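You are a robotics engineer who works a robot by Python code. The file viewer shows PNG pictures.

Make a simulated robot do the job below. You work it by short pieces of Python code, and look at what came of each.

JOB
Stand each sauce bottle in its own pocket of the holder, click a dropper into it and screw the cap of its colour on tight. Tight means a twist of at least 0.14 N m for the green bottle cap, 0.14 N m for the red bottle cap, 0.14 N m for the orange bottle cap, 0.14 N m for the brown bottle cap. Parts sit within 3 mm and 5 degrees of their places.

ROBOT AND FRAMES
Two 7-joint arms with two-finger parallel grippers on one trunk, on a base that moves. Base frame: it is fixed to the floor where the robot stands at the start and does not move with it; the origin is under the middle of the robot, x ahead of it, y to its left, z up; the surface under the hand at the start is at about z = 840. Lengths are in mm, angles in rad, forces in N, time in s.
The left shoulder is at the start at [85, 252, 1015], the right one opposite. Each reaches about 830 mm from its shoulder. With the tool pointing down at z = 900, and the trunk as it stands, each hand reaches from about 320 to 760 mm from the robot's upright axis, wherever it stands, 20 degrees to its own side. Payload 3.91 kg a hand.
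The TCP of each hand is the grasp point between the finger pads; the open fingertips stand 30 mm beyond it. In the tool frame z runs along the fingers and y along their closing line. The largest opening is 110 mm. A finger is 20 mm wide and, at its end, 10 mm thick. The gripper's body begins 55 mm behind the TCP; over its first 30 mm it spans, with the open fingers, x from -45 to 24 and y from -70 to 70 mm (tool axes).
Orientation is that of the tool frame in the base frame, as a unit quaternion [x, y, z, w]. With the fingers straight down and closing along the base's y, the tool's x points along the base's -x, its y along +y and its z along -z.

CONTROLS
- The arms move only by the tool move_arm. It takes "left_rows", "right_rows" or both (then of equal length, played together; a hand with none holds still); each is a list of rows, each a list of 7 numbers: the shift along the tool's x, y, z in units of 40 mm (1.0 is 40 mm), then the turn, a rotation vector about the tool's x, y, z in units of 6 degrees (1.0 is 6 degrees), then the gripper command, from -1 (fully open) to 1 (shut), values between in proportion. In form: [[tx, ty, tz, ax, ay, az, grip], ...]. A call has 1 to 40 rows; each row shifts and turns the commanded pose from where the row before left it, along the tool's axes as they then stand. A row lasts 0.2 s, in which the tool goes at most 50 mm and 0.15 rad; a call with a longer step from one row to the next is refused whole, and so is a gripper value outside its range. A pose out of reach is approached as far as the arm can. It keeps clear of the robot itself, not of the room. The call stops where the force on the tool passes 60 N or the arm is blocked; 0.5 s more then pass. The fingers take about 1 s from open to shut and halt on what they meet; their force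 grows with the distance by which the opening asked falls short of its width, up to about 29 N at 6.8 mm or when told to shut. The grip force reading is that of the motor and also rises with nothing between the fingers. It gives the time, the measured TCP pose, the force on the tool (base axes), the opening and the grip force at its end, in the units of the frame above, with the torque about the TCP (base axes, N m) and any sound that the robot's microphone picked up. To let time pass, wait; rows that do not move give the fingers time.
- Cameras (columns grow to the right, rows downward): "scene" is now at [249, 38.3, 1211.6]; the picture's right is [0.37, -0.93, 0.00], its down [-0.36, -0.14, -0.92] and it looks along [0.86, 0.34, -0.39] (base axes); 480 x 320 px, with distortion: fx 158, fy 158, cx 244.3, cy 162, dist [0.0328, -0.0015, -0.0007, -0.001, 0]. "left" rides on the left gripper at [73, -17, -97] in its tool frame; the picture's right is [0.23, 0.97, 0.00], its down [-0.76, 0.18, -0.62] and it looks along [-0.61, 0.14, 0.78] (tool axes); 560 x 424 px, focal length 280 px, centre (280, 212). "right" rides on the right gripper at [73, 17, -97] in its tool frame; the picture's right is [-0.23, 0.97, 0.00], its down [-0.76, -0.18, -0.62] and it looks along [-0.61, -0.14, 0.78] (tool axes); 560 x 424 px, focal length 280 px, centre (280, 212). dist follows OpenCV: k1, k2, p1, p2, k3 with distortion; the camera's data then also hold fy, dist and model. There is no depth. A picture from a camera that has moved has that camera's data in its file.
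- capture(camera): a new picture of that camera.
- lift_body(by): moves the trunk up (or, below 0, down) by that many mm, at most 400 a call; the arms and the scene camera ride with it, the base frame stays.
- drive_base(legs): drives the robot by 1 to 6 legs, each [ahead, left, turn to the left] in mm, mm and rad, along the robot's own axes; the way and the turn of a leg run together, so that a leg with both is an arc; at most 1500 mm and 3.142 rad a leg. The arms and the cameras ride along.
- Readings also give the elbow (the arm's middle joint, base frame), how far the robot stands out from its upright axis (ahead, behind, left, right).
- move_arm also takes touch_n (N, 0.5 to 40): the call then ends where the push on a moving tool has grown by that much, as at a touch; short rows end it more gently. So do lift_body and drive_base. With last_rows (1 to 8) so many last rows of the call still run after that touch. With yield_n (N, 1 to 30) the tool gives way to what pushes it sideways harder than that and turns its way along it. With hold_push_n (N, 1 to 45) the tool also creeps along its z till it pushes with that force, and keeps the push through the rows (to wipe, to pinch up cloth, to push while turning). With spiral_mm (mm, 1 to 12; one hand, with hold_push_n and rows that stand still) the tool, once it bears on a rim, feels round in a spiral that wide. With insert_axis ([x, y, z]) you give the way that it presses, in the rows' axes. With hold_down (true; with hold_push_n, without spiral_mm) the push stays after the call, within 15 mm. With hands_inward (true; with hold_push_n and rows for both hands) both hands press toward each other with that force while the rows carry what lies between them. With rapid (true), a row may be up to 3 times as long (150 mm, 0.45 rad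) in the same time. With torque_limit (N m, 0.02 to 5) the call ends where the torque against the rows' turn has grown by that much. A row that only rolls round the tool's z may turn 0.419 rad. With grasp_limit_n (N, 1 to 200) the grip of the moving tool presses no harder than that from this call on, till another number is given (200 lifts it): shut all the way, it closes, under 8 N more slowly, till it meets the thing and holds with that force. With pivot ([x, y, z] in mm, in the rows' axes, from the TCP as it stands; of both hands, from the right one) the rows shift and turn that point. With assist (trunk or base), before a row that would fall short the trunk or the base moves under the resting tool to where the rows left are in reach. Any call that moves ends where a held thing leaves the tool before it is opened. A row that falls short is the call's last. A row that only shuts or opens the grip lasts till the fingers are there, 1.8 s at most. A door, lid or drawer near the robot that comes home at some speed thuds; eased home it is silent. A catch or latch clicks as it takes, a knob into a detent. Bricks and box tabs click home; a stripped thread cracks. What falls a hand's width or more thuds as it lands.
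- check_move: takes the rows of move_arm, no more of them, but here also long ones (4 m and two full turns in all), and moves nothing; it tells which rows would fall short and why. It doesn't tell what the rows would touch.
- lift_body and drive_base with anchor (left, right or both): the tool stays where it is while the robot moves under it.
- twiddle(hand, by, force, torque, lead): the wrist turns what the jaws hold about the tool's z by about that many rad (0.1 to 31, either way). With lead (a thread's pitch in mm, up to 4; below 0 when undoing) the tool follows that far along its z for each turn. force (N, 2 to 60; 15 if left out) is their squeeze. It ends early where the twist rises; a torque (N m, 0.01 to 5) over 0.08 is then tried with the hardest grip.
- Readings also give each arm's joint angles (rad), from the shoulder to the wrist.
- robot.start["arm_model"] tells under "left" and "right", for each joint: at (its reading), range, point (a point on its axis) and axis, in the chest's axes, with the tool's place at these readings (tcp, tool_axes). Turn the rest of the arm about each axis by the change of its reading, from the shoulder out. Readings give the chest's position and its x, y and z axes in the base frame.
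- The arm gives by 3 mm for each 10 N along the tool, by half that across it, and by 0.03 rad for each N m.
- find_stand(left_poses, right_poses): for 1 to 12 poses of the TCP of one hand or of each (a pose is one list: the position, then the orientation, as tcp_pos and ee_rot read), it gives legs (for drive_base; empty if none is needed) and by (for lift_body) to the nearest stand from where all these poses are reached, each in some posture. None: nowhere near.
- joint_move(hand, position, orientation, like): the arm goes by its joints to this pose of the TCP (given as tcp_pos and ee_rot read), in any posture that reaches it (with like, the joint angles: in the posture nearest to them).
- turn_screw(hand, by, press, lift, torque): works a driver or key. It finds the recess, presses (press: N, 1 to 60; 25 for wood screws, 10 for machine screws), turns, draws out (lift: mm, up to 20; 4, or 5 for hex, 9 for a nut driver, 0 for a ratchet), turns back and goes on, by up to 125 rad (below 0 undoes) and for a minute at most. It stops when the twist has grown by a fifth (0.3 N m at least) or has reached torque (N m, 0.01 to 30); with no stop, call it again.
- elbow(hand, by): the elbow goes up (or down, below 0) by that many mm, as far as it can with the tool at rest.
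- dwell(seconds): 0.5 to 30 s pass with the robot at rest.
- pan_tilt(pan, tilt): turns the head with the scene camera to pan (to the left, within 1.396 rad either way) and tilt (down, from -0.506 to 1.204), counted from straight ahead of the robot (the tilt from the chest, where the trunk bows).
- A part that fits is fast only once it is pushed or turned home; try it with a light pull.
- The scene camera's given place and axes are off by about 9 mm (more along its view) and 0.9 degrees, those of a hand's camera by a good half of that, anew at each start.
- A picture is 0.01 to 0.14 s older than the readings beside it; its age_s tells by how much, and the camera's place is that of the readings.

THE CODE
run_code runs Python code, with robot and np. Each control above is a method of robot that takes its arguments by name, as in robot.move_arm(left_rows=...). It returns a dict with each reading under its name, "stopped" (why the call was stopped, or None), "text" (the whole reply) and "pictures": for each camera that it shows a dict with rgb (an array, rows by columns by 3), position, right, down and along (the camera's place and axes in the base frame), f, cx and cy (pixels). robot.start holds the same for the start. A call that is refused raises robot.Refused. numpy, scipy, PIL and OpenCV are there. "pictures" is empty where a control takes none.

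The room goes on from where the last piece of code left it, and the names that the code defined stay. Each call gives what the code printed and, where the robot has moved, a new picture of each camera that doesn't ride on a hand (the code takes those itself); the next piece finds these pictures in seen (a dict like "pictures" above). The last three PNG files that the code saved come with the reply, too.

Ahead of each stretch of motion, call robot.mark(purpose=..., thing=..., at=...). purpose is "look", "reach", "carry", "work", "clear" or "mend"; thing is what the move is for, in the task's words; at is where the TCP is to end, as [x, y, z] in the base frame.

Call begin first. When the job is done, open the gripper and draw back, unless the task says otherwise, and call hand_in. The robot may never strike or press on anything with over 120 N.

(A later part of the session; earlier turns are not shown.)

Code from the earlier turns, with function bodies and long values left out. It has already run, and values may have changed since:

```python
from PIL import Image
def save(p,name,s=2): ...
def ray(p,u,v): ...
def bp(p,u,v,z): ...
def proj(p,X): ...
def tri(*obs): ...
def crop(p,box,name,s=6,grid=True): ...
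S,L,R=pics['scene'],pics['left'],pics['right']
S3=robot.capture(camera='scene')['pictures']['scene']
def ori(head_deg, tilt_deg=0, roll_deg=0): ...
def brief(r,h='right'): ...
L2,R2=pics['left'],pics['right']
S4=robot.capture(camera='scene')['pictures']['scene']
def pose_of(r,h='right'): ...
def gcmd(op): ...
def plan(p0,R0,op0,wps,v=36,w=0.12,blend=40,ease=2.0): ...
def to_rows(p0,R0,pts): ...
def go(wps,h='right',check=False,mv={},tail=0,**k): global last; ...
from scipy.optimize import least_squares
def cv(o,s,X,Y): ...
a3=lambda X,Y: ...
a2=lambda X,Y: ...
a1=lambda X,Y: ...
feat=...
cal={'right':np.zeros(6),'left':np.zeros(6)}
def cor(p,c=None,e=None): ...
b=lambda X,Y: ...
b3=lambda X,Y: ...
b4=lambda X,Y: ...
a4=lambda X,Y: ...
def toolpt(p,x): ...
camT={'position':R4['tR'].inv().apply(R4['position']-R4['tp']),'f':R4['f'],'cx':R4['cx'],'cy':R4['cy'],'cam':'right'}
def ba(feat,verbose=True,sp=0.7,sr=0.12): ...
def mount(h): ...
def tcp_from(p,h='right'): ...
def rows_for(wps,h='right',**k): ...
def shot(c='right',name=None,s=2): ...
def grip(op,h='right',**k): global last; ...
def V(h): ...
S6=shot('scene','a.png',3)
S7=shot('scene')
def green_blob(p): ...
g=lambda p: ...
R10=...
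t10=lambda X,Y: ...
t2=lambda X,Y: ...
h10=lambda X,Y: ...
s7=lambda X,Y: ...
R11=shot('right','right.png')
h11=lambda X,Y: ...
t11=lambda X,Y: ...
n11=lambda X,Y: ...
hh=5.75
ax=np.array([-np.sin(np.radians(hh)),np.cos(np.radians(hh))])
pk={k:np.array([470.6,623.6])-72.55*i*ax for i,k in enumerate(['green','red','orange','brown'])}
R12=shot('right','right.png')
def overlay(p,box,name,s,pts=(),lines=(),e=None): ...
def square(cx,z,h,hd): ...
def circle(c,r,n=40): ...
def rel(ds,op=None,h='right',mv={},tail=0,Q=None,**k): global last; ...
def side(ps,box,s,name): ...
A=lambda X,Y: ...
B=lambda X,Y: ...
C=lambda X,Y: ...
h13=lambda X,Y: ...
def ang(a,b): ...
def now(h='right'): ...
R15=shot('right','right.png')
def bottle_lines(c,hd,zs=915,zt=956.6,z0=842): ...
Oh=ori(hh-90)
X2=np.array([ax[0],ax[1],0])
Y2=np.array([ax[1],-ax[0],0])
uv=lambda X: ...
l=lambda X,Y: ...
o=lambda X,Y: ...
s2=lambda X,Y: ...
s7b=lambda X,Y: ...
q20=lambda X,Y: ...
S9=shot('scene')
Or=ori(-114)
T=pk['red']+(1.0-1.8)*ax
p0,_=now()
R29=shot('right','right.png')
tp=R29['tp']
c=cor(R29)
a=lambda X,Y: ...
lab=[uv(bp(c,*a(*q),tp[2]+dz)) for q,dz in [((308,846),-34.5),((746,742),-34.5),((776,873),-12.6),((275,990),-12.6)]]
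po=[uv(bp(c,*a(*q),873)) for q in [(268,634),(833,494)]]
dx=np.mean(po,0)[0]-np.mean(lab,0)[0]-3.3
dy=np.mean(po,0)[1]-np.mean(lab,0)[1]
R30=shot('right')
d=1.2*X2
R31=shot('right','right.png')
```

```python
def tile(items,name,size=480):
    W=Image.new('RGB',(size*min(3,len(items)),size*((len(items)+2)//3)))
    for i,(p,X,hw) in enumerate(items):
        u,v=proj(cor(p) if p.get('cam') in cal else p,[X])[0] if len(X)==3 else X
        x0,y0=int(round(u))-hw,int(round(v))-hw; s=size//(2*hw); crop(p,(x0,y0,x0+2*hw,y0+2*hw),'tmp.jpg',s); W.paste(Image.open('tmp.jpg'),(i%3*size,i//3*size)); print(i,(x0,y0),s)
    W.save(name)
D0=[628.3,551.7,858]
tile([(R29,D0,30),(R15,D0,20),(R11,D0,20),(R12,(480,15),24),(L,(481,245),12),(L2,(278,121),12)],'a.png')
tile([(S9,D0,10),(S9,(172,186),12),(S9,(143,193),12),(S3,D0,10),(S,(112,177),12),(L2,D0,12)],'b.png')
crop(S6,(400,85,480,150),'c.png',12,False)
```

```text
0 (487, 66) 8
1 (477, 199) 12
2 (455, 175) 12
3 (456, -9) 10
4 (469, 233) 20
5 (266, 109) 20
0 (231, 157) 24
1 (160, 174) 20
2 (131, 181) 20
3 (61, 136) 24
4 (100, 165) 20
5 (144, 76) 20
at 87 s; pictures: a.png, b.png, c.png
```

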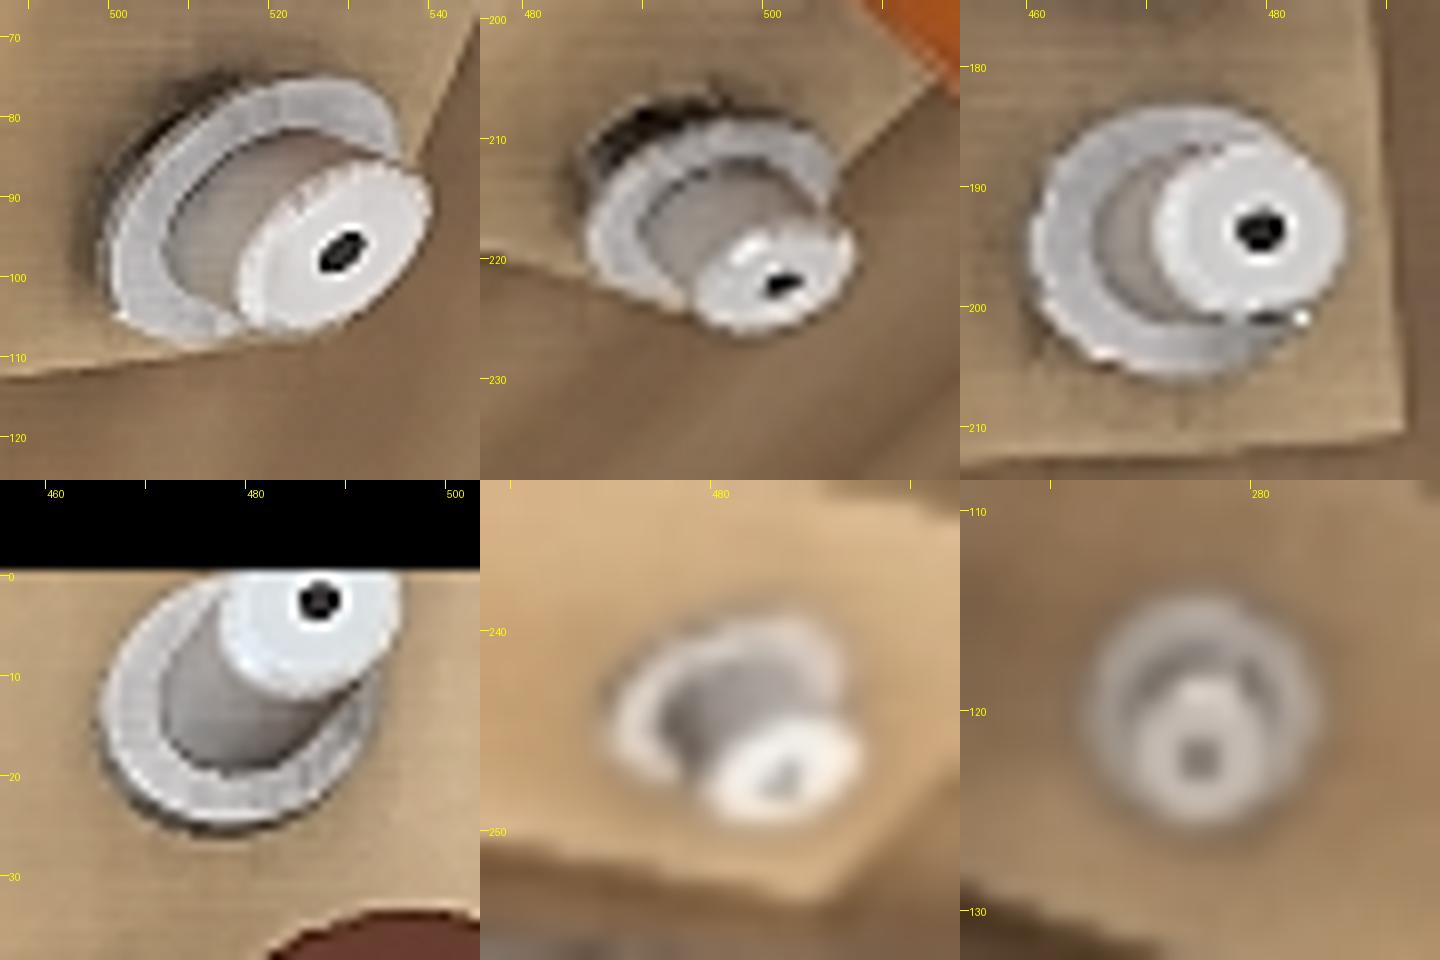

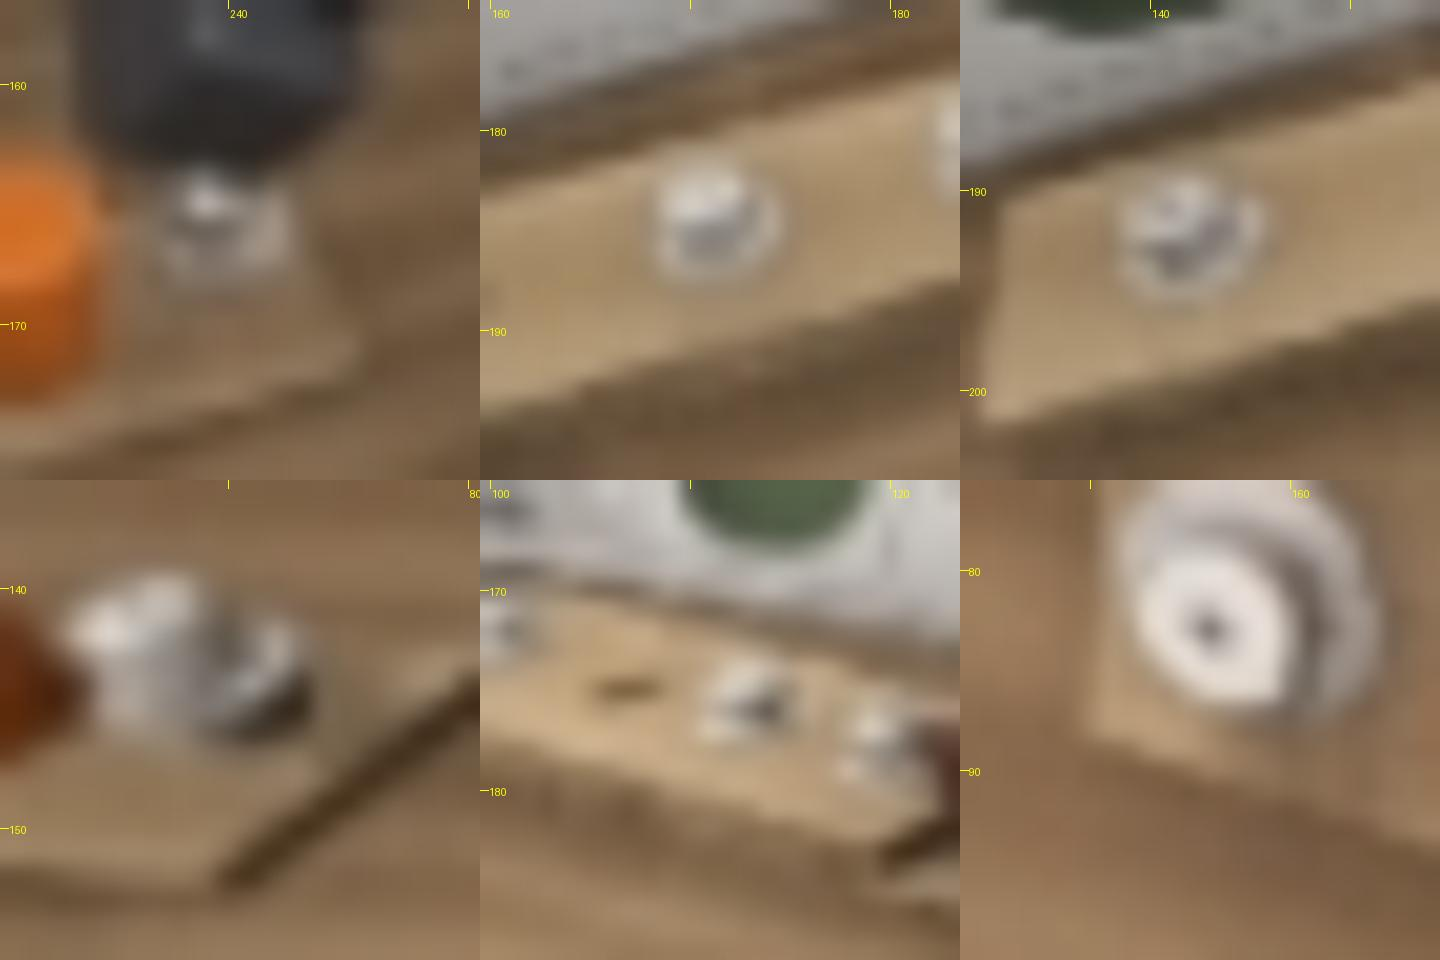

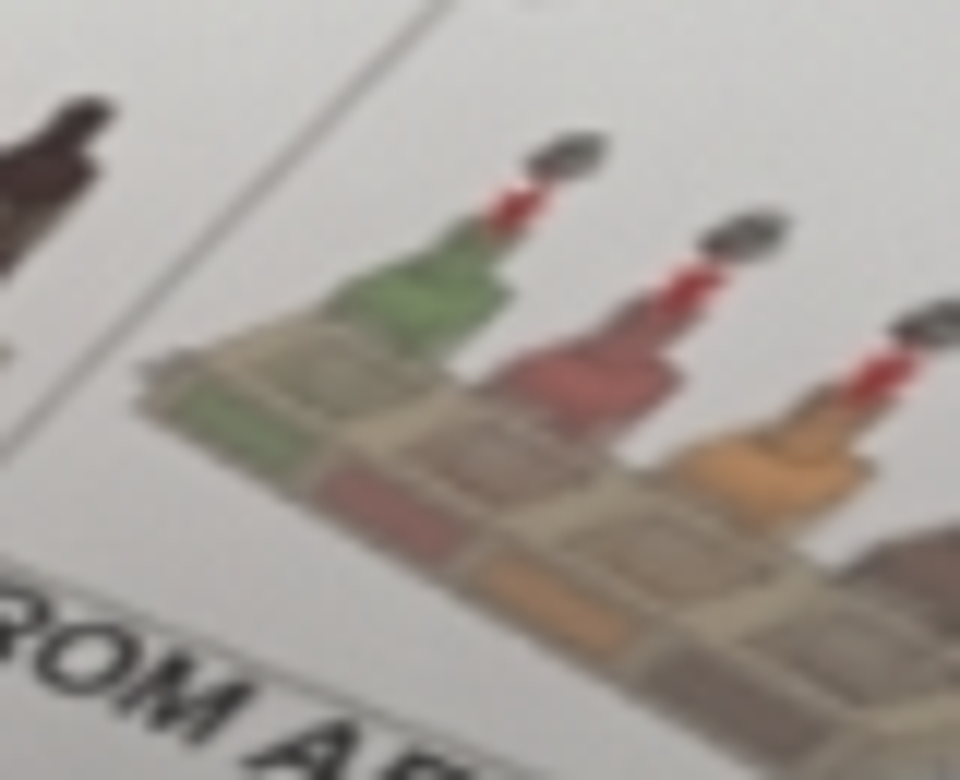

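```python
feat['d0']+= [(R29,*cv((487,66),8,342,251)),(R15,*cv((477,199),12,302,284))]
feat['d0f']=[(R29,*cv((487,66),8,251,209)),(R11,*cv((455,175),12,220,240)),(R15,*cv((477,199),12,232,215))]
feat['tr1']+=[(R29,917/2-.25,233/2-.25),(R15,923/2-.25,430/2-.25)]
feat['hNL']+=[(R15,791/2-.25,77/2-.25)]; feat['hFL']+=[(R15,1004/2-.25,141/2-.25)]
P,E=ba(feat,False,sp=1.0)
for k in ('d0','d0f','tr1','tr2','hNL','hFL','capO','capG','capR','capB'): print(k,P[k].round(1))
print({i:E[id(p)].round(2) for i,p in [(15,R15),(29,R29)]})
c=cor(R11,e=E[id(R11)]); f=lambda X,Y,z:bp(c,*cv((455,175),12,X-960,Y),z)
print('flange dia',np.linalg.norm(f(1180,100,P['d0f'][2])-f(1180,380,P['d0f'][2])),'spout top dia',np.linalg.norm(f(1252,141,P['d0'][2])-f(1252,322,P['d0'][2])),'spout base',np.linalg.norm(f(1180,152,P['d0f'][2])-f(1180,325,P['d0f'][2])))
f=lambda X,Y,z:bp(c,*cv((410,0),6,X,Y),z)
print('cap dia',np.linalg.norm(f(411,799,874)-f(411,1002,874)))
c12=cor(R12); print('d1',[bp(c12,*cv((456,-9),10,319,600-480),z).round(1) for z in (862,865,868)])
cl=cor(L2); 
for nm,q in [('d0',(316/2,165/2)),('d1',(556/2,243/2)),('d2',(604/2,258/2)),('d3',(693/2,289/2))]: print(nm,bp(cl,*q,865).round(1))
```

```text
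cal {'right': array([-3.242, -1.662,  3.635, -0.41 ,  0.211, -0.101]), 'left': array([ 0., -0.,  0., -0.,  0.,  0.])} g [-0.115  0.902 -1.131] sd [0.406 0.909 1.226 0.158 0.14  0.088 3.5   3.5   3.5   0.4   0.4   0.4  ] rms px 0.7460039396731838 finger res [ 0.112 -0.22  -0.155  0.556 -0.372  0.243  0.168 -1.793  0.076  0.006
 -0.016  0.074  0.141 -0.136 -0.129  0.111]
d0 [628.8 552.2 864.4]
d0f [628.9 552.2 854. ]
tr1 [601.3 536.  843.9]
tr2 [648.8 536.6 843.9]
hNL [428.9 664.2 866.2]
hFL [503.1 669.6 872.6]
capO [625.6 588.5 873.2]
capG [625.3 629.6 873. ]
capR [626.8 676.3 872.2]
capB [623.9 719.5 872.3]
{15: array([ 0.6 , -0.21,  0.05,  0.02, -0.04,  0.07]), 29: array([-0.51,  0.09,  1.24, -0.02, -0.05, -0.  ])}
flange dia 20.927592434750107 spout top dia 12.972390301305872 spout base 12.930320765185916
cap dia 28.090815209149703
d1 [array([630.1, 763.7, 862. ]), array([628.3, 761.8, 865. ]), array([626.5, 759.8, 868. ])]
d0 [616.9 555.7 865. ]
d1 [615.5 756.6 865. ]
d2 [614.7 800.9 865. ]
d3 [615.9 888.6 865. ]
at 87 s; pictures: none, as the robot has not moved
```

```python
feat['hNL']=feat['hNL'][:2]
crop(L2,(130,130,400,260),'a.png',5)
crop(R2,(480,60,560,150),'b.png',9)
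crop(R10,(440,0,560,110),'c.png',8)
poses=[[628,894,886]+V(-90),[628,894,1020]+V(-90),[629,552,886]+V(-90),[624,719,886]+V(-90),[470,624,1005]+V(-84),[492,407,995]+V(-84),[492,407,1040]+V(-84)]
print(robot.find_stand(right_poses=poses)['text'])
```

```text
legs: [[75.0, 75.0, 0.0], [0.0, 0.0, 0.262]]
by: -100.0
at 87 s; pictures: scene, a.png, b.png, c.png
```

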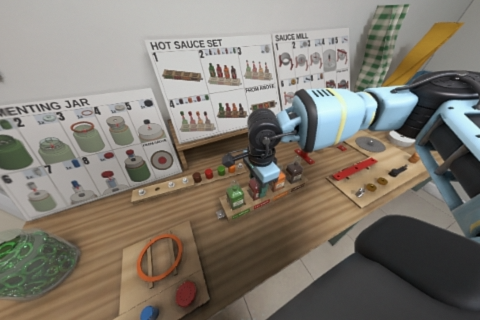

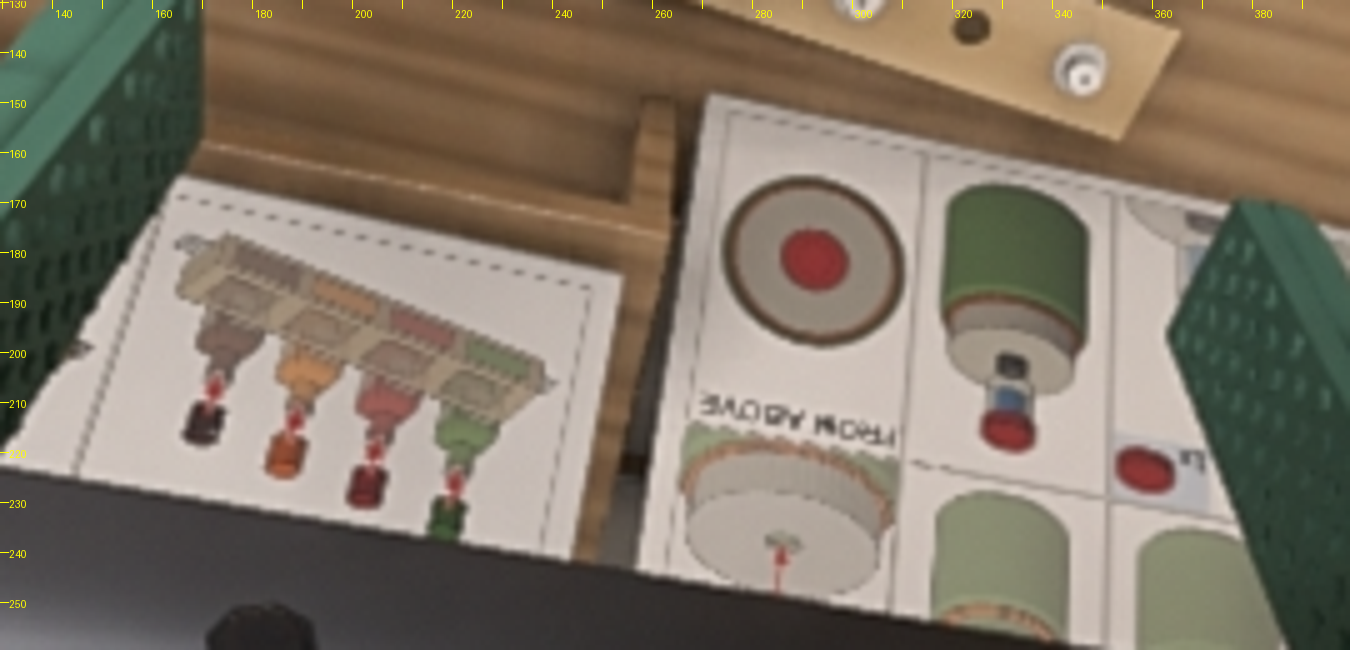

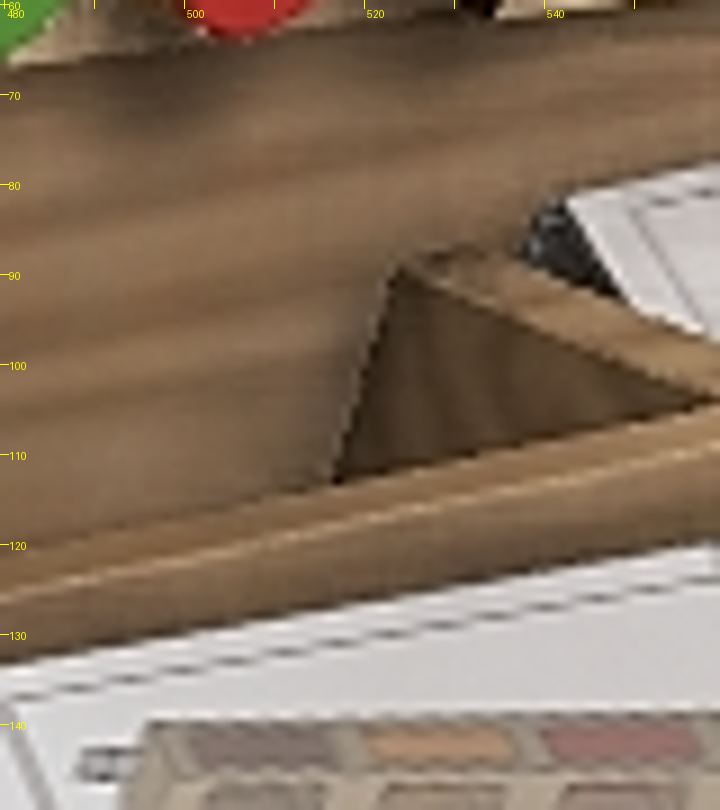

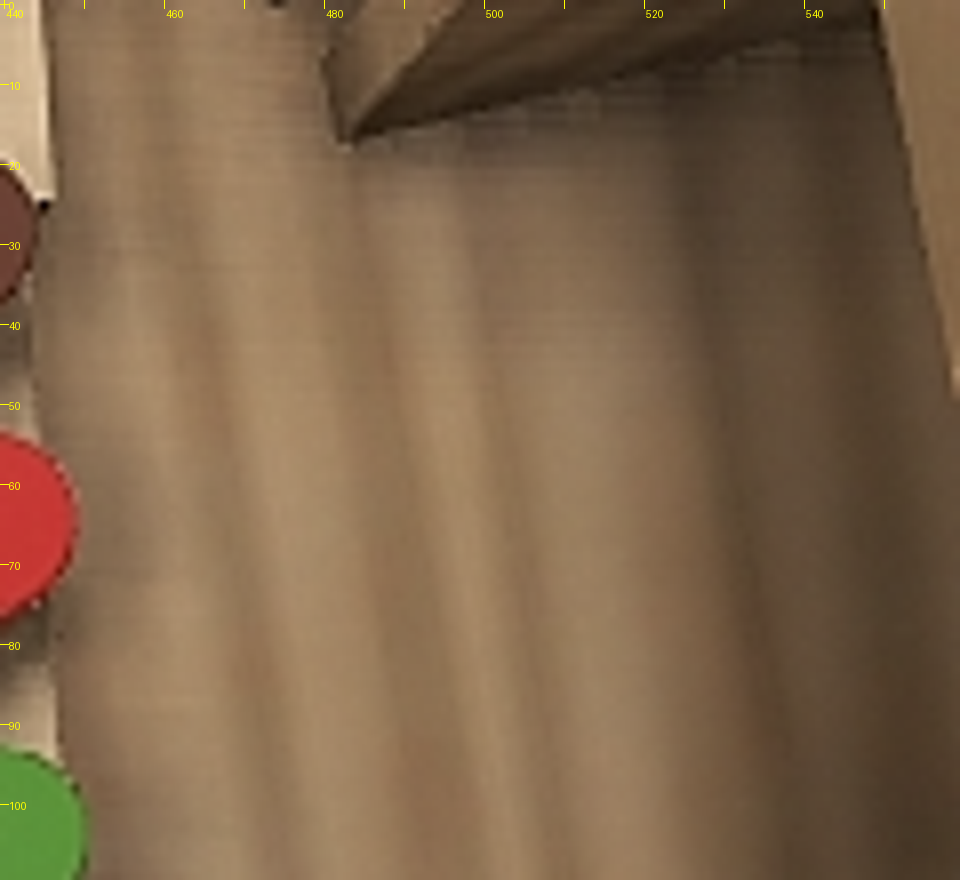

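```python
c2=cor(R2); c10=cor(R10)
print('shelf leg foot',tri((c2,*cv((480,60),9,398,265)),(c10,*cv((440,0),8,345,146))))
print('shelf edge',[bp(c2,*cv((480,60),9,*q),959).round(1) for q in [(0,597),(718,447)]])
print('sheet edge',[bp(c2,*cv((480,60),9,*q),965).round(1) for q in [(0,665),(712,543)]])
print('low sheet',[bp(c2,*cv((480,60),9,*q),845).round(1) for q in [(565,197),(718,160)]])
# left camera: offset by the known droppers
l=lambda X,Y:cv((130,130),5,X,Y)
print('L2 leg',bp(cl,*l(645,97),841),'shelf corner',bp(cl,*l(668,238),959),'sheet corner',bp(cl,*l(622,274),965),'low sheet',bp(cl,*l(710,93),845),bp(cl,*l(1240,203),845))
print('low sheet top',tri((S4,75,84),(S7,86,91)) , tri((S9,152,88),(S4,83,84)))
```

```text
shelf leg foot (array([697.918, 744.735, 838.973]), [0.4, 0.4])
shelf edge [array([700.4, 605.3, 959. ]), array([689.2, 713.3, 959. ])]
sheet edge [array([709.9, 605. , 965. ]), array([703. , 714.4, 965. ])]
low sheet [array([686.2, 766.8, 845. ]), array([682.9, 793.2, 845. ])]
L2 leg [687.254 740.536 841.   ] shelf corner [674.884 751.901 959.   ] sheet corner [688.775 741.03  965.   ] low sheet [675.747 763.414 845.   ] [652.887 981.495 845.   ]
low sheet top (array([ 302.355,  194.768, 1315.16 ]), [3.0, 3.0]) (array([ 783.205,  775.846, 1134.064]), [0.2, 0.2])
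at 87 s; pictures: none, as the robot has not moved
```

```python
P,E=ba(feat,False,sp=1.0)
cT=cor(camT)
for nm,(u,v) in {'tip outer':(378,141),'step in':(393,167),'step out':(410,169),'top':(450,255)}.items():
    o_,d_=ray(cT,u,v); print(nm,(o_+d_*(10-o_[0])/d_[0]).round(1))
D0=P['d0'][:2]; p0,_=now()
wp=[([p0[0],p0[1],1012],Oh,60),([*(D0-[25,0]),1012],Oh,36),([*D0,960],Oh,28),([*D0,908],Oh,26)]
go(wp+[([*D0,885],Oh,26)],check=True)
robot.mark(purpose='clear',thing='red sauce bottle',at=[float(p0[0]),float(p0[1]),1012])
grip(58)
robot.mark(purpose='reach',thing='dropper',at=[*map(float,D0),886])
go(wp,v=28,tail=2,blend=22)
R32=shot('right','right.png'); print(R32['tp'])
```

```text
cal {'right': array([-3.487, -1.806,  4.007, -0.39 ,  0.297, -0.066]), 'left': array([-0.,  0., -0., -0., -0., -0.])} g [-0.125  0.851 -0.848] sd [0.401 0.868 1.196 0.157 0.138 0.087 3.5   3.5   3.5   0.4   0.4   0.4  ] rms px 0.24012349357514842 finger res [ 0.169 -0.207 -0.113  0.583 -0.364  0.218  0.156 -1.825  0.052  0.049
 -0.045  0.133  0.15  -0.176 -0.139  0.056]
tip outer [10.  44.5 24.8]
step in [10.  44.   1.8]
step out [10.  49.1 -1.7]
top [ 10.   44.4 -43.6]
12 rows: every row is in reach
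t 87.3 stopped None | right tcp [477.1, 550.8, 917.1] rot [0.669, 0.743, 0.002, -0.001] F [-0.4, 0.3, 0.6] T [-0.03, -0.04, 0.0] open 57.6 gf 0.0
   joints [2.234, 0.897, -1.861, 2.051, -1.536, 1.388, -0.426] elbow [356.6, 274.5, 1161.2] base [5.9, 732.8, 0.112] chest [53.5, 735.4, 1138.1]
   >> right joints allow a turn about the tool's z of: [3.316, -2.443]
t 90.8 stopped None | right tcp [630.2, 552.9, 910.1] rot [0.673, 0.74, -0.002, 0.005] F [0.0, -0.2, -0.3] T [-0.02, -0.01, -0.01] open 26.6 gf 0.0
   joints [2.142, 0.63, -1.806, 1.367, -1.468, 1.41, -0.831] elbow [404.0, 347.8, 1148.2] base [5.9, 732.8, 0.112] chest [53.6, 735.5, 1137.9]
   >> right joints allow a turn about the tool's z of: [3.84, -2.094]
[629.962 552.789 910.568]
at 91 s; pictures: scene, right.png
```

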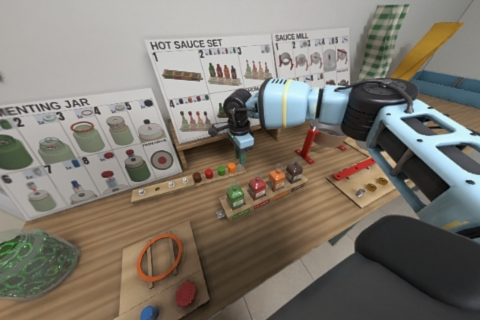

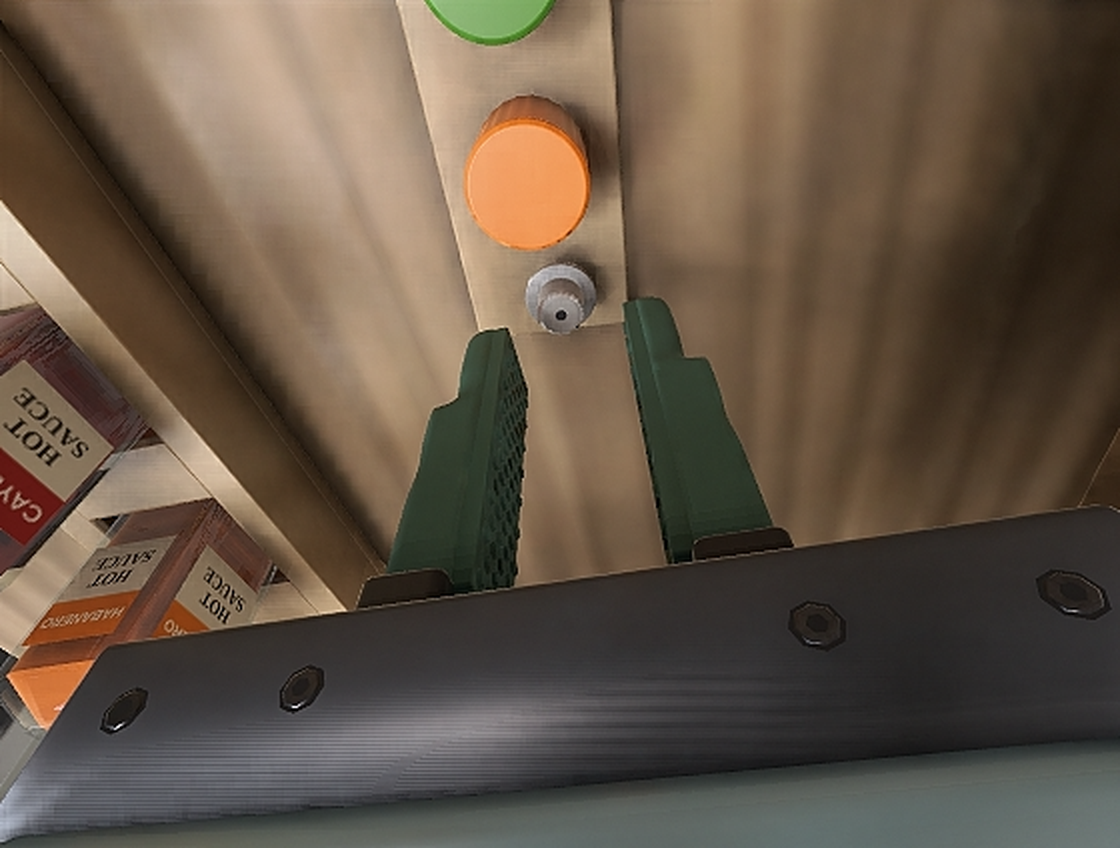

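```python
from scipy.ndimage import map_coordinates, gaussian_filter
def fitcirc(p,c0,r,arc=(0,360),free='xy',w=3.0,cam=None,n=72,it=4,sign=0,ch=None):
    """fit a level circle to image edges. arc in degrees, base frame"""
    cam=cor(p) if cam is None else cam
    img=np.stack([gaussian_filter(p['rgb'][...,k].astype(float),0.6) for k in range(3)],-1)
    t=np.radians(np.linspace(arc[0],arc[1],n,endpoint=False)); U=np.stack([np.cos(t),np.sin(t),0*t],1)
    x=np.array([*c0,r],float); idx=[i for i,k in enumerate('xyzr') if k in free]
    for k in range(it):
        q=proj(cam,x[:3]+x[3]*U); q2=proj(cam,x[:3]+x[3]*U+0.01*np.stack([-U[:,1],U[:,0],0*t],1)); tg=q2-q; tg/=np.linalg.norm(tg,axis=1)[:,None]
        nr=np.stack([tg[:,1],-tg[:,0]],1); nr*=np.sign(((q-proj(cam,[x[:3]]))*nr).sum(1))[:,None]
        ww=w if k<2 else min(w,1.5); s=np.arange(-ww,ww+.01,.1); S_=q[:,None]+s[None,:,None]*nr[:,None]
        pr=np.stack([map_coordinates(img[...,j],[S_[...,1],S_[...,0]],order=3,mode='nearest') for j in range(3)],-1)
        g=np.gradient(pr,axis=1); G_=np.linalg.norm(g,axis=2) if not sign else sign*g.mean(2)
        j=G_.argmax(1); e=q+s[j][:,None]*nr; wt=np.sqrt(np.clip(G_.max(1)/np.median(G_.max(1)),0,1.2))
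        def f(y):
            z=x.copy(); z[idx]=y; return ((proj(cam,z[:3]+z[3]*U)-e)*nr).sum(1)*wt
        so=least_squares(f,x[idx],loss='cauchy',f_scale=0.4); x[idx]=so.x
    return x,float(np.median(np.abs(so.fun)))
def intool(p,X): return p['tR'].inv().apply(np.array(X)-p['tp'])
zD=P['d0'][2]; zF=P['d0f'][2]; print(zD,zF)
c=cor(R32); dot=bp(c,280.2,157.3,zD); print('dot',dot,intool(R32,dot))
x,res=fitcirc(R32,[*dot[:2],zF],10.5,arc=(-20,210),free='xyr'); print(x,res,intool(R32,x[:3]))
x2,res=fitcirc(R32,P['capO'],14,arc=(170,370),free='xyr',w=5); print(x2,res,P['capO'])
overlay(R32,(225,40,335,180),'a.png',8,[dot],[circle(x[:3],x[3]),circle(dot,6.5),circle(x2[:3],x2[3])])
```

```text
864.5857396491285 854.0668226379314
dot [627.528 553.203 864.586] [ 0.952 -2.462 45.972]
[627.341 553.066 854.067  10.272] 0.10289629959206742 [ 0.905 -2.679 56.491]
[624.12  590.005 873.553  13.586] 0.1938455410421986 [625.545 588.57  873.553]
at 91 s; pictures: a.png
```

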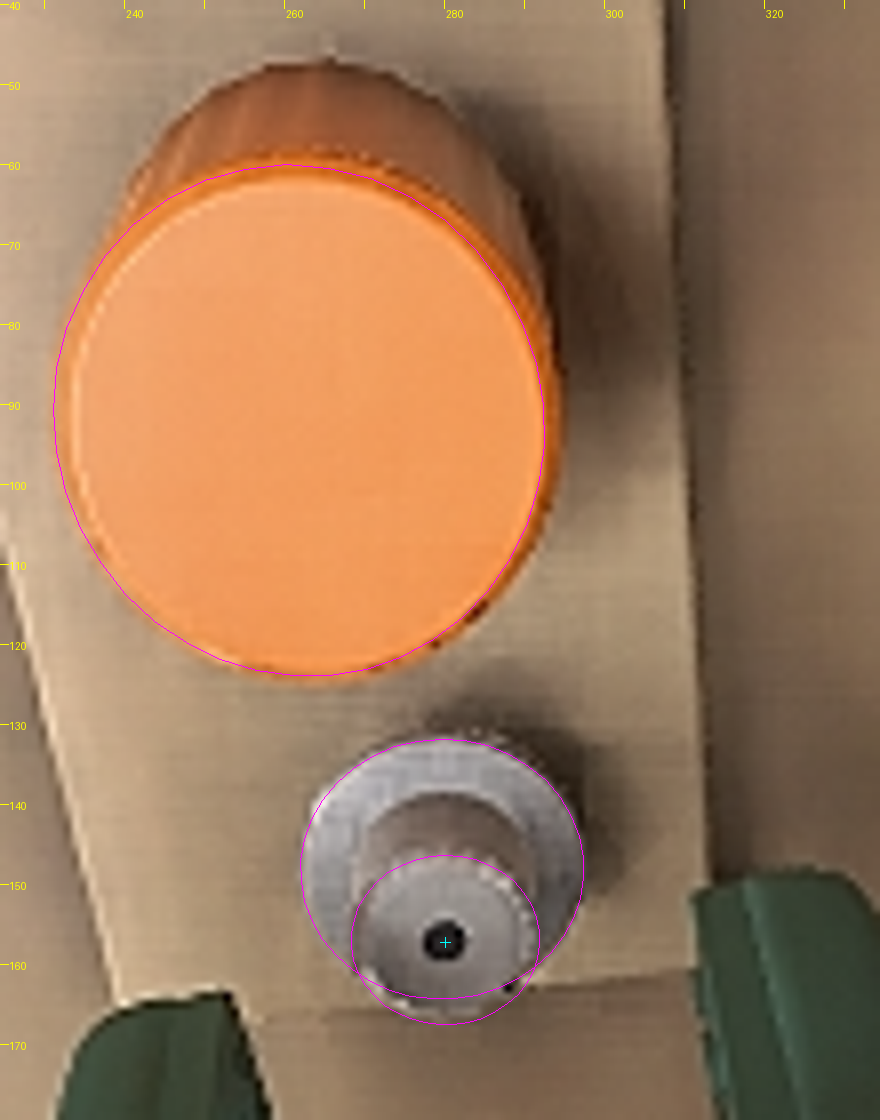

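```python
def dropper_in_tool(p,guess,zf=None):
    """flange fit; zf = height of the flange in this picture's frame"""
    x,res=fitcirc(p,[guess[0],guess[1],zf],10.3,arc=arc_near(p),free='xy'); return x,res
def arc_near(p,half=110):
    a=p['tR'].apply([1,0,0]); a=np.degrees(np.arctan2(a[1],a[0])); return (a-half,a+half)
def finddot(p,X,hw=8):
    u,v=proj(cor(p),[X])[0]; u,v=int(round(u)),int(round(v))
    g=p['rgb'][v-hw:v+hw+1,u-hw:u+hw+1].astype(float).mean(2); gs=gaussian_filter(g,1.2)-gaussian_filter(g,4); j,i=np.unravel_index(gs.argmin(),gs.shape)
    u,v=u-hw+i,v-hw+j; g=p['rgb'][v-5:v+6,u-5:u+6].astype(float).mean(2); w=np.clip((np.median(g)+g.min())/2-g,0,None); yy,xx=np.mgrid[-5:6,-5:6]
    return u+(w*xx).sum()/w.sum(), v+(w*yy).sum()/w.sum()
tip=toolpt(R32,[0,0,25]); d=np.r_[(x[:2]+dot[:2])/2-tip[:2],-25.0]; print(d)
rel([d*[1,1,0.4],d],op=22,v=8,ease=1,blend=4,tail=1)
R33=shot('right'); c=cor(R33); dot=bp(c,*finddot(R33,[*dot[:2],zD]),zD); print(R33['tp'],'dot',dot,intool(R33,dot))
overlay(R33,(235,120,335,220),'a.png',9,[dot],[circle([*dot[:2],zF],10.3),circle(dot,6.5)])
```

```text
[ -2.585   0.51  -25.   ]
t 92.2 stopped None | right tcp [627.6, 553.5, 885.0] rot [0.673, 0.74, -0.002, 0.005] F [0.0, -0.5, -1.1] T [-0.04, -0.01, 0.0] open 22.5 gf 0.0
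   joints [2.1, 0.627, -1.817, 1.368, -1.494, 1.37, -0.822] elbow [402.4, 353.8, 1134.9] base [5.9, 732.8, 0.112] chest [53.6, 735.5, 1137.9]
   >> right joints allow a turn about the tool's z of: [3.84, -2.094]
[628.772 553.926 885.197] dot [628.956 552.767 864.586] [-1.04  -0.018 20.619]
at 92 s; pictures: scene, a.png
```

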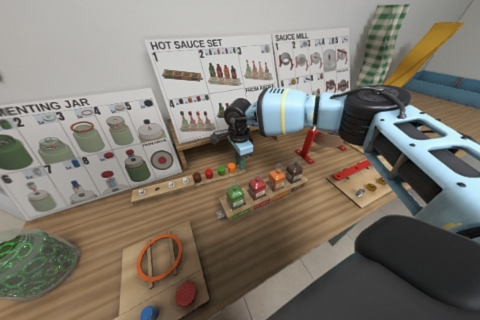

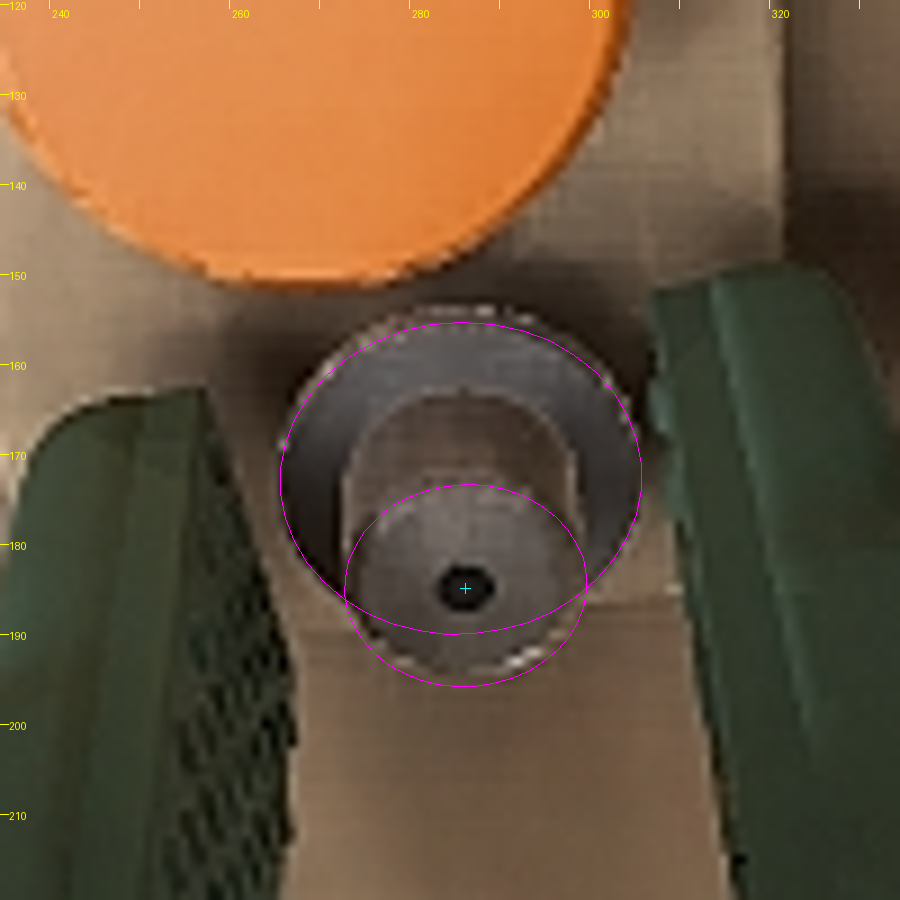

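```python
grip(0)
R34=shot('right')
def held_dropper(p,zf=31.1):
    """flange centre in the tool frame, from the camera in the tool frame"""
    q=dict(p); cam=cor(camT)
    x,res=fitcirc(q,[0,0,zf],10.4,arc=(-100,100),free='xyz',cam=cam,w=4); 
    x2,res2=fitcirc(q,[0,0,zf],10.4,arc=(-100,100),free='xy',cam=cam,w=4); return x,res,x2,res2
print(held_dropper(R34))
side([R33,R34],(245,130,325,215),9,'a.png')
```

```text
t 92.7 stopped None | right tcp [627.6, 553.4, 885.0] rot [0.673, 0.74, -0.002, 0.005] F [0.2, 1.0, 0.1] T [0.03, -0.03, 0.02] open 11.7 gf 28.8
   joints [2.1, 0.627, -1.817, 1.368, -1.494, 1.37, -0.822] elbow [402.4, 353.8, 1134.9] base [5.9, 732.8, 0.112] chest [53.6, 735.4, 1137.9]
   >> right joints allow a turn about the tool's z of: [3.84, -2.094]
(array([-7.107, -1.15 , 47.613, 10.4  ]), 0.2601779366825614, array([ 0.972,  0.39 , 31.1  , 10.4  ]), 0.502772976382721)
at 93 s; pictures: scene, a.png
```

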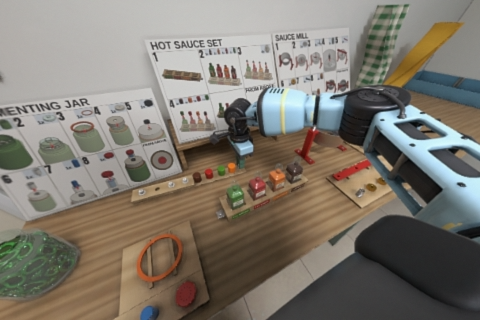

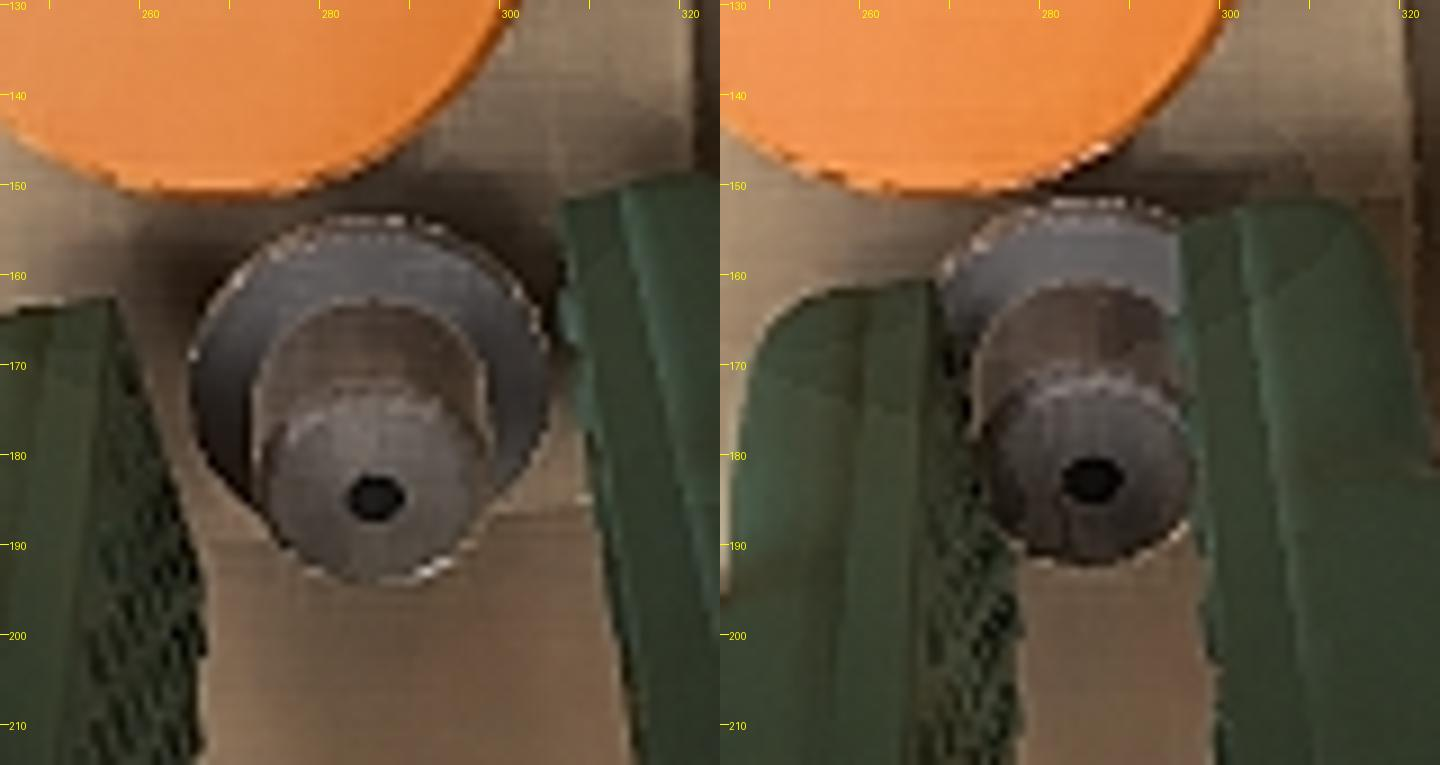

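```python
nk={k:v+np.array([0,1.0]) for k,v in pk.items()}; zN={'green':973.5,'red':962.5,'orange':962.5,'brown':962.5}
T=nk['brown']-0.7*ax; p0,_=now()
robot.mark(purpose='carry',thing='dropper',at=[*map(float,T),994])
go([([p0[0]-3,p0[1],950],Oh,0),([585,500,1040],Oh,0),([*T,1050],Oh,0),([*T,1030],Oh,0)],v=30,ease=2.5,tail=2,blend=35)
R35=shot('right','right.png'); print(R35['tp'],T)
overlay(R35,(225,70,335,200),'a.png',8,[],[circle([*nk['brown'],962.5],10.2),circle([*nk['brown'],962.5],7.3)])
```

```text
t 96.0 stopped None | right tcp [493.0, 404.3, 1028.2] rot [0.672, 0.74, 0.0, -0.002] F [0.3, -0.9, -0.2] T [0.0, 0.02, -0.01] open 11.6 gf 29.1
   joints [2.395, 1.23, -1.719, 1.941, -1.395, 1.696, -0.84] elbow [266.2, 200.3, 1174.3] base [5.9, 732.8, 0.112] chest [52.3, 735.4, 1140.3]
   >> right joints allow a turn about the tool's z of: [3.84, -2.094]
[ 493.514  403.901 1030.371] [492.476 407.349]
at 96 s; pictures: scene, right.png, a.png
```

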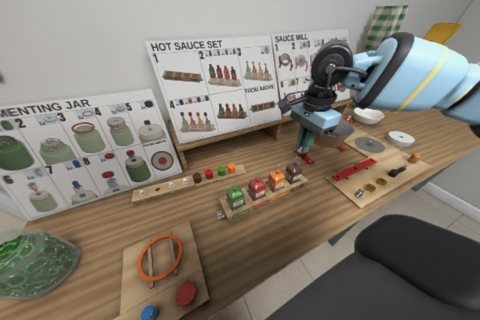

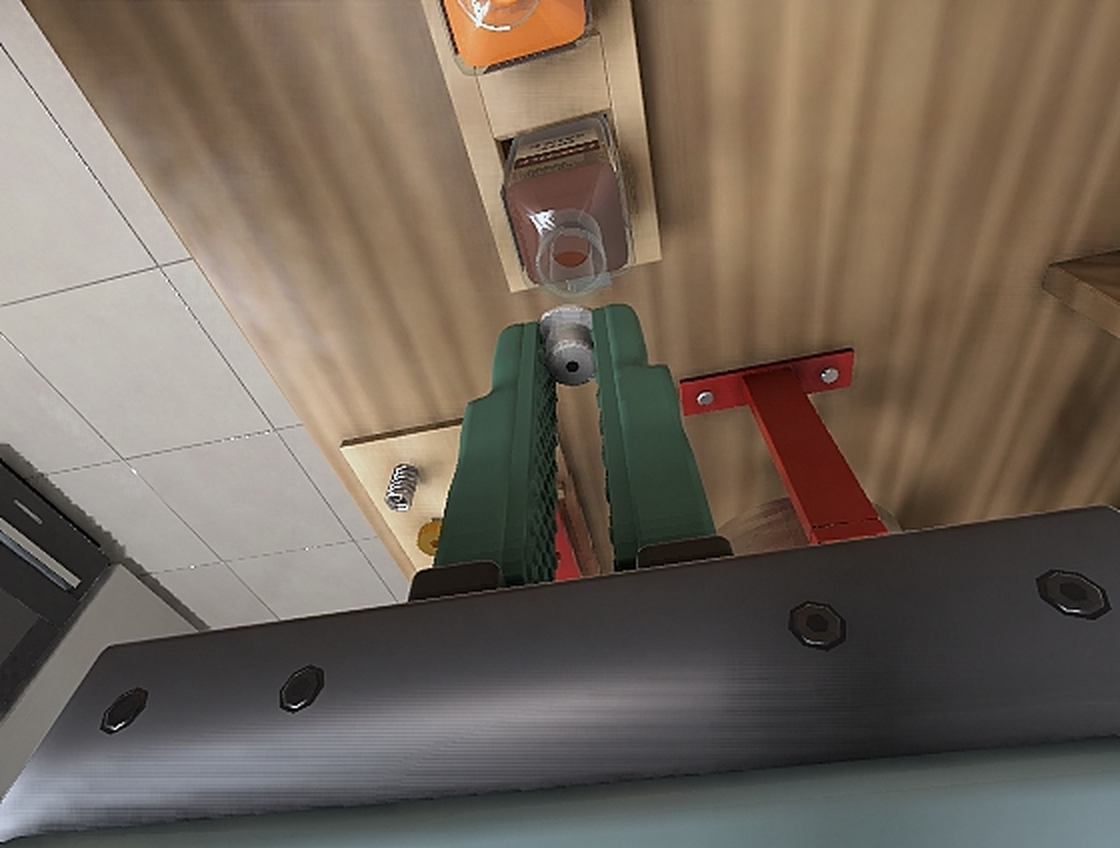

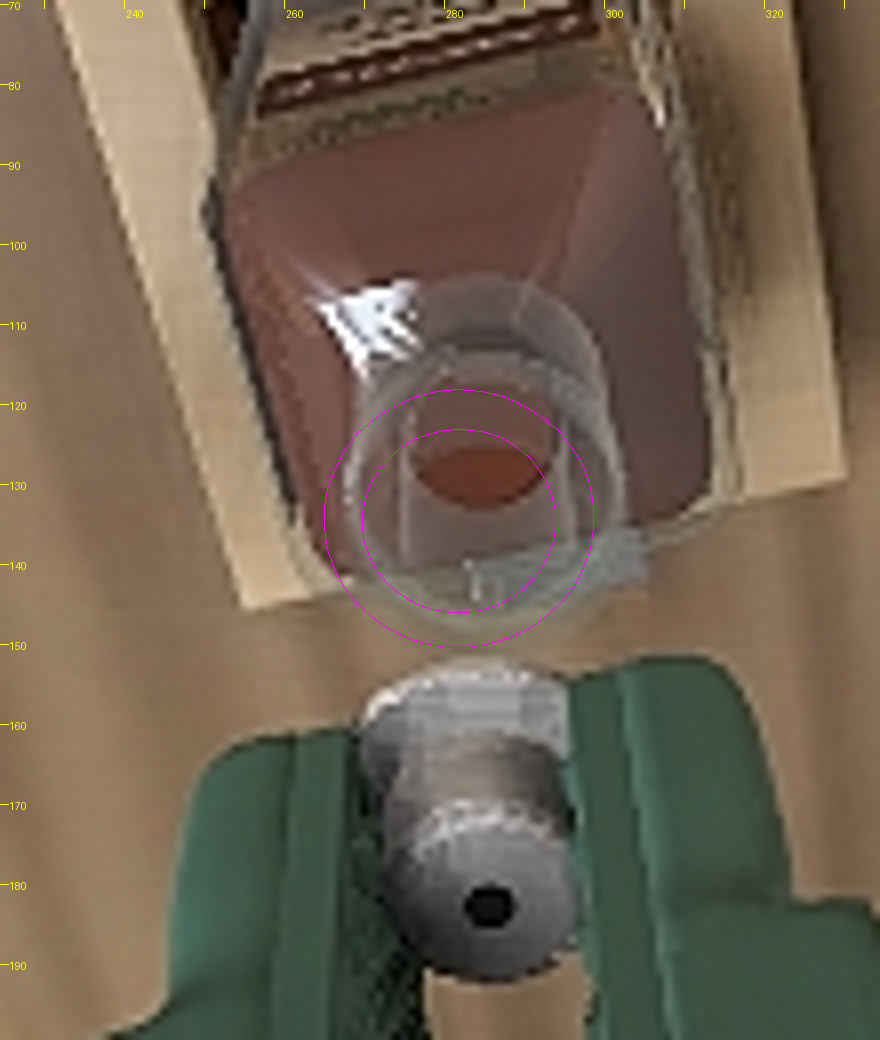

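```python
def enh(p,box):
    q=dict(p); a=p['rgb'].astype(float); x0,y0,x1,y1=box; r=a[y0:y1,x0:x1]; lo,hi=np.percentile(r,3,axis=(0,1)),np.percentile(r,95,axis=(0,1))
    q['rgb']=np.clip((a-lo)/(hi-lo)*255,0,255).astype(np.uint8); return q
c=cor(R35); g0=bp(c,285,134.8,962.5)
q=dict(R35); a=R35['rgb'].astype(float); 
x,res=fitcirc(R35,g0,10.3,arc=(96+80,96+280),free='xyr',w=1.5); print(g0,x,res,intool(R35,x[:3]))
box=(255,95,315,160)
overlay(enh(R35,box),box,'a.png',14,[],[circle(x[:3],x[3])]); crop(enh(R35,box),box,'b.png',14)
```

```text
[494.279 407.902 962.5  ] [494.729 409.384 962.5    10.405] 0.28349227856573667 [ 5.109  1.813 67.887]
at 96 s; pictures: a.png, b.png
```

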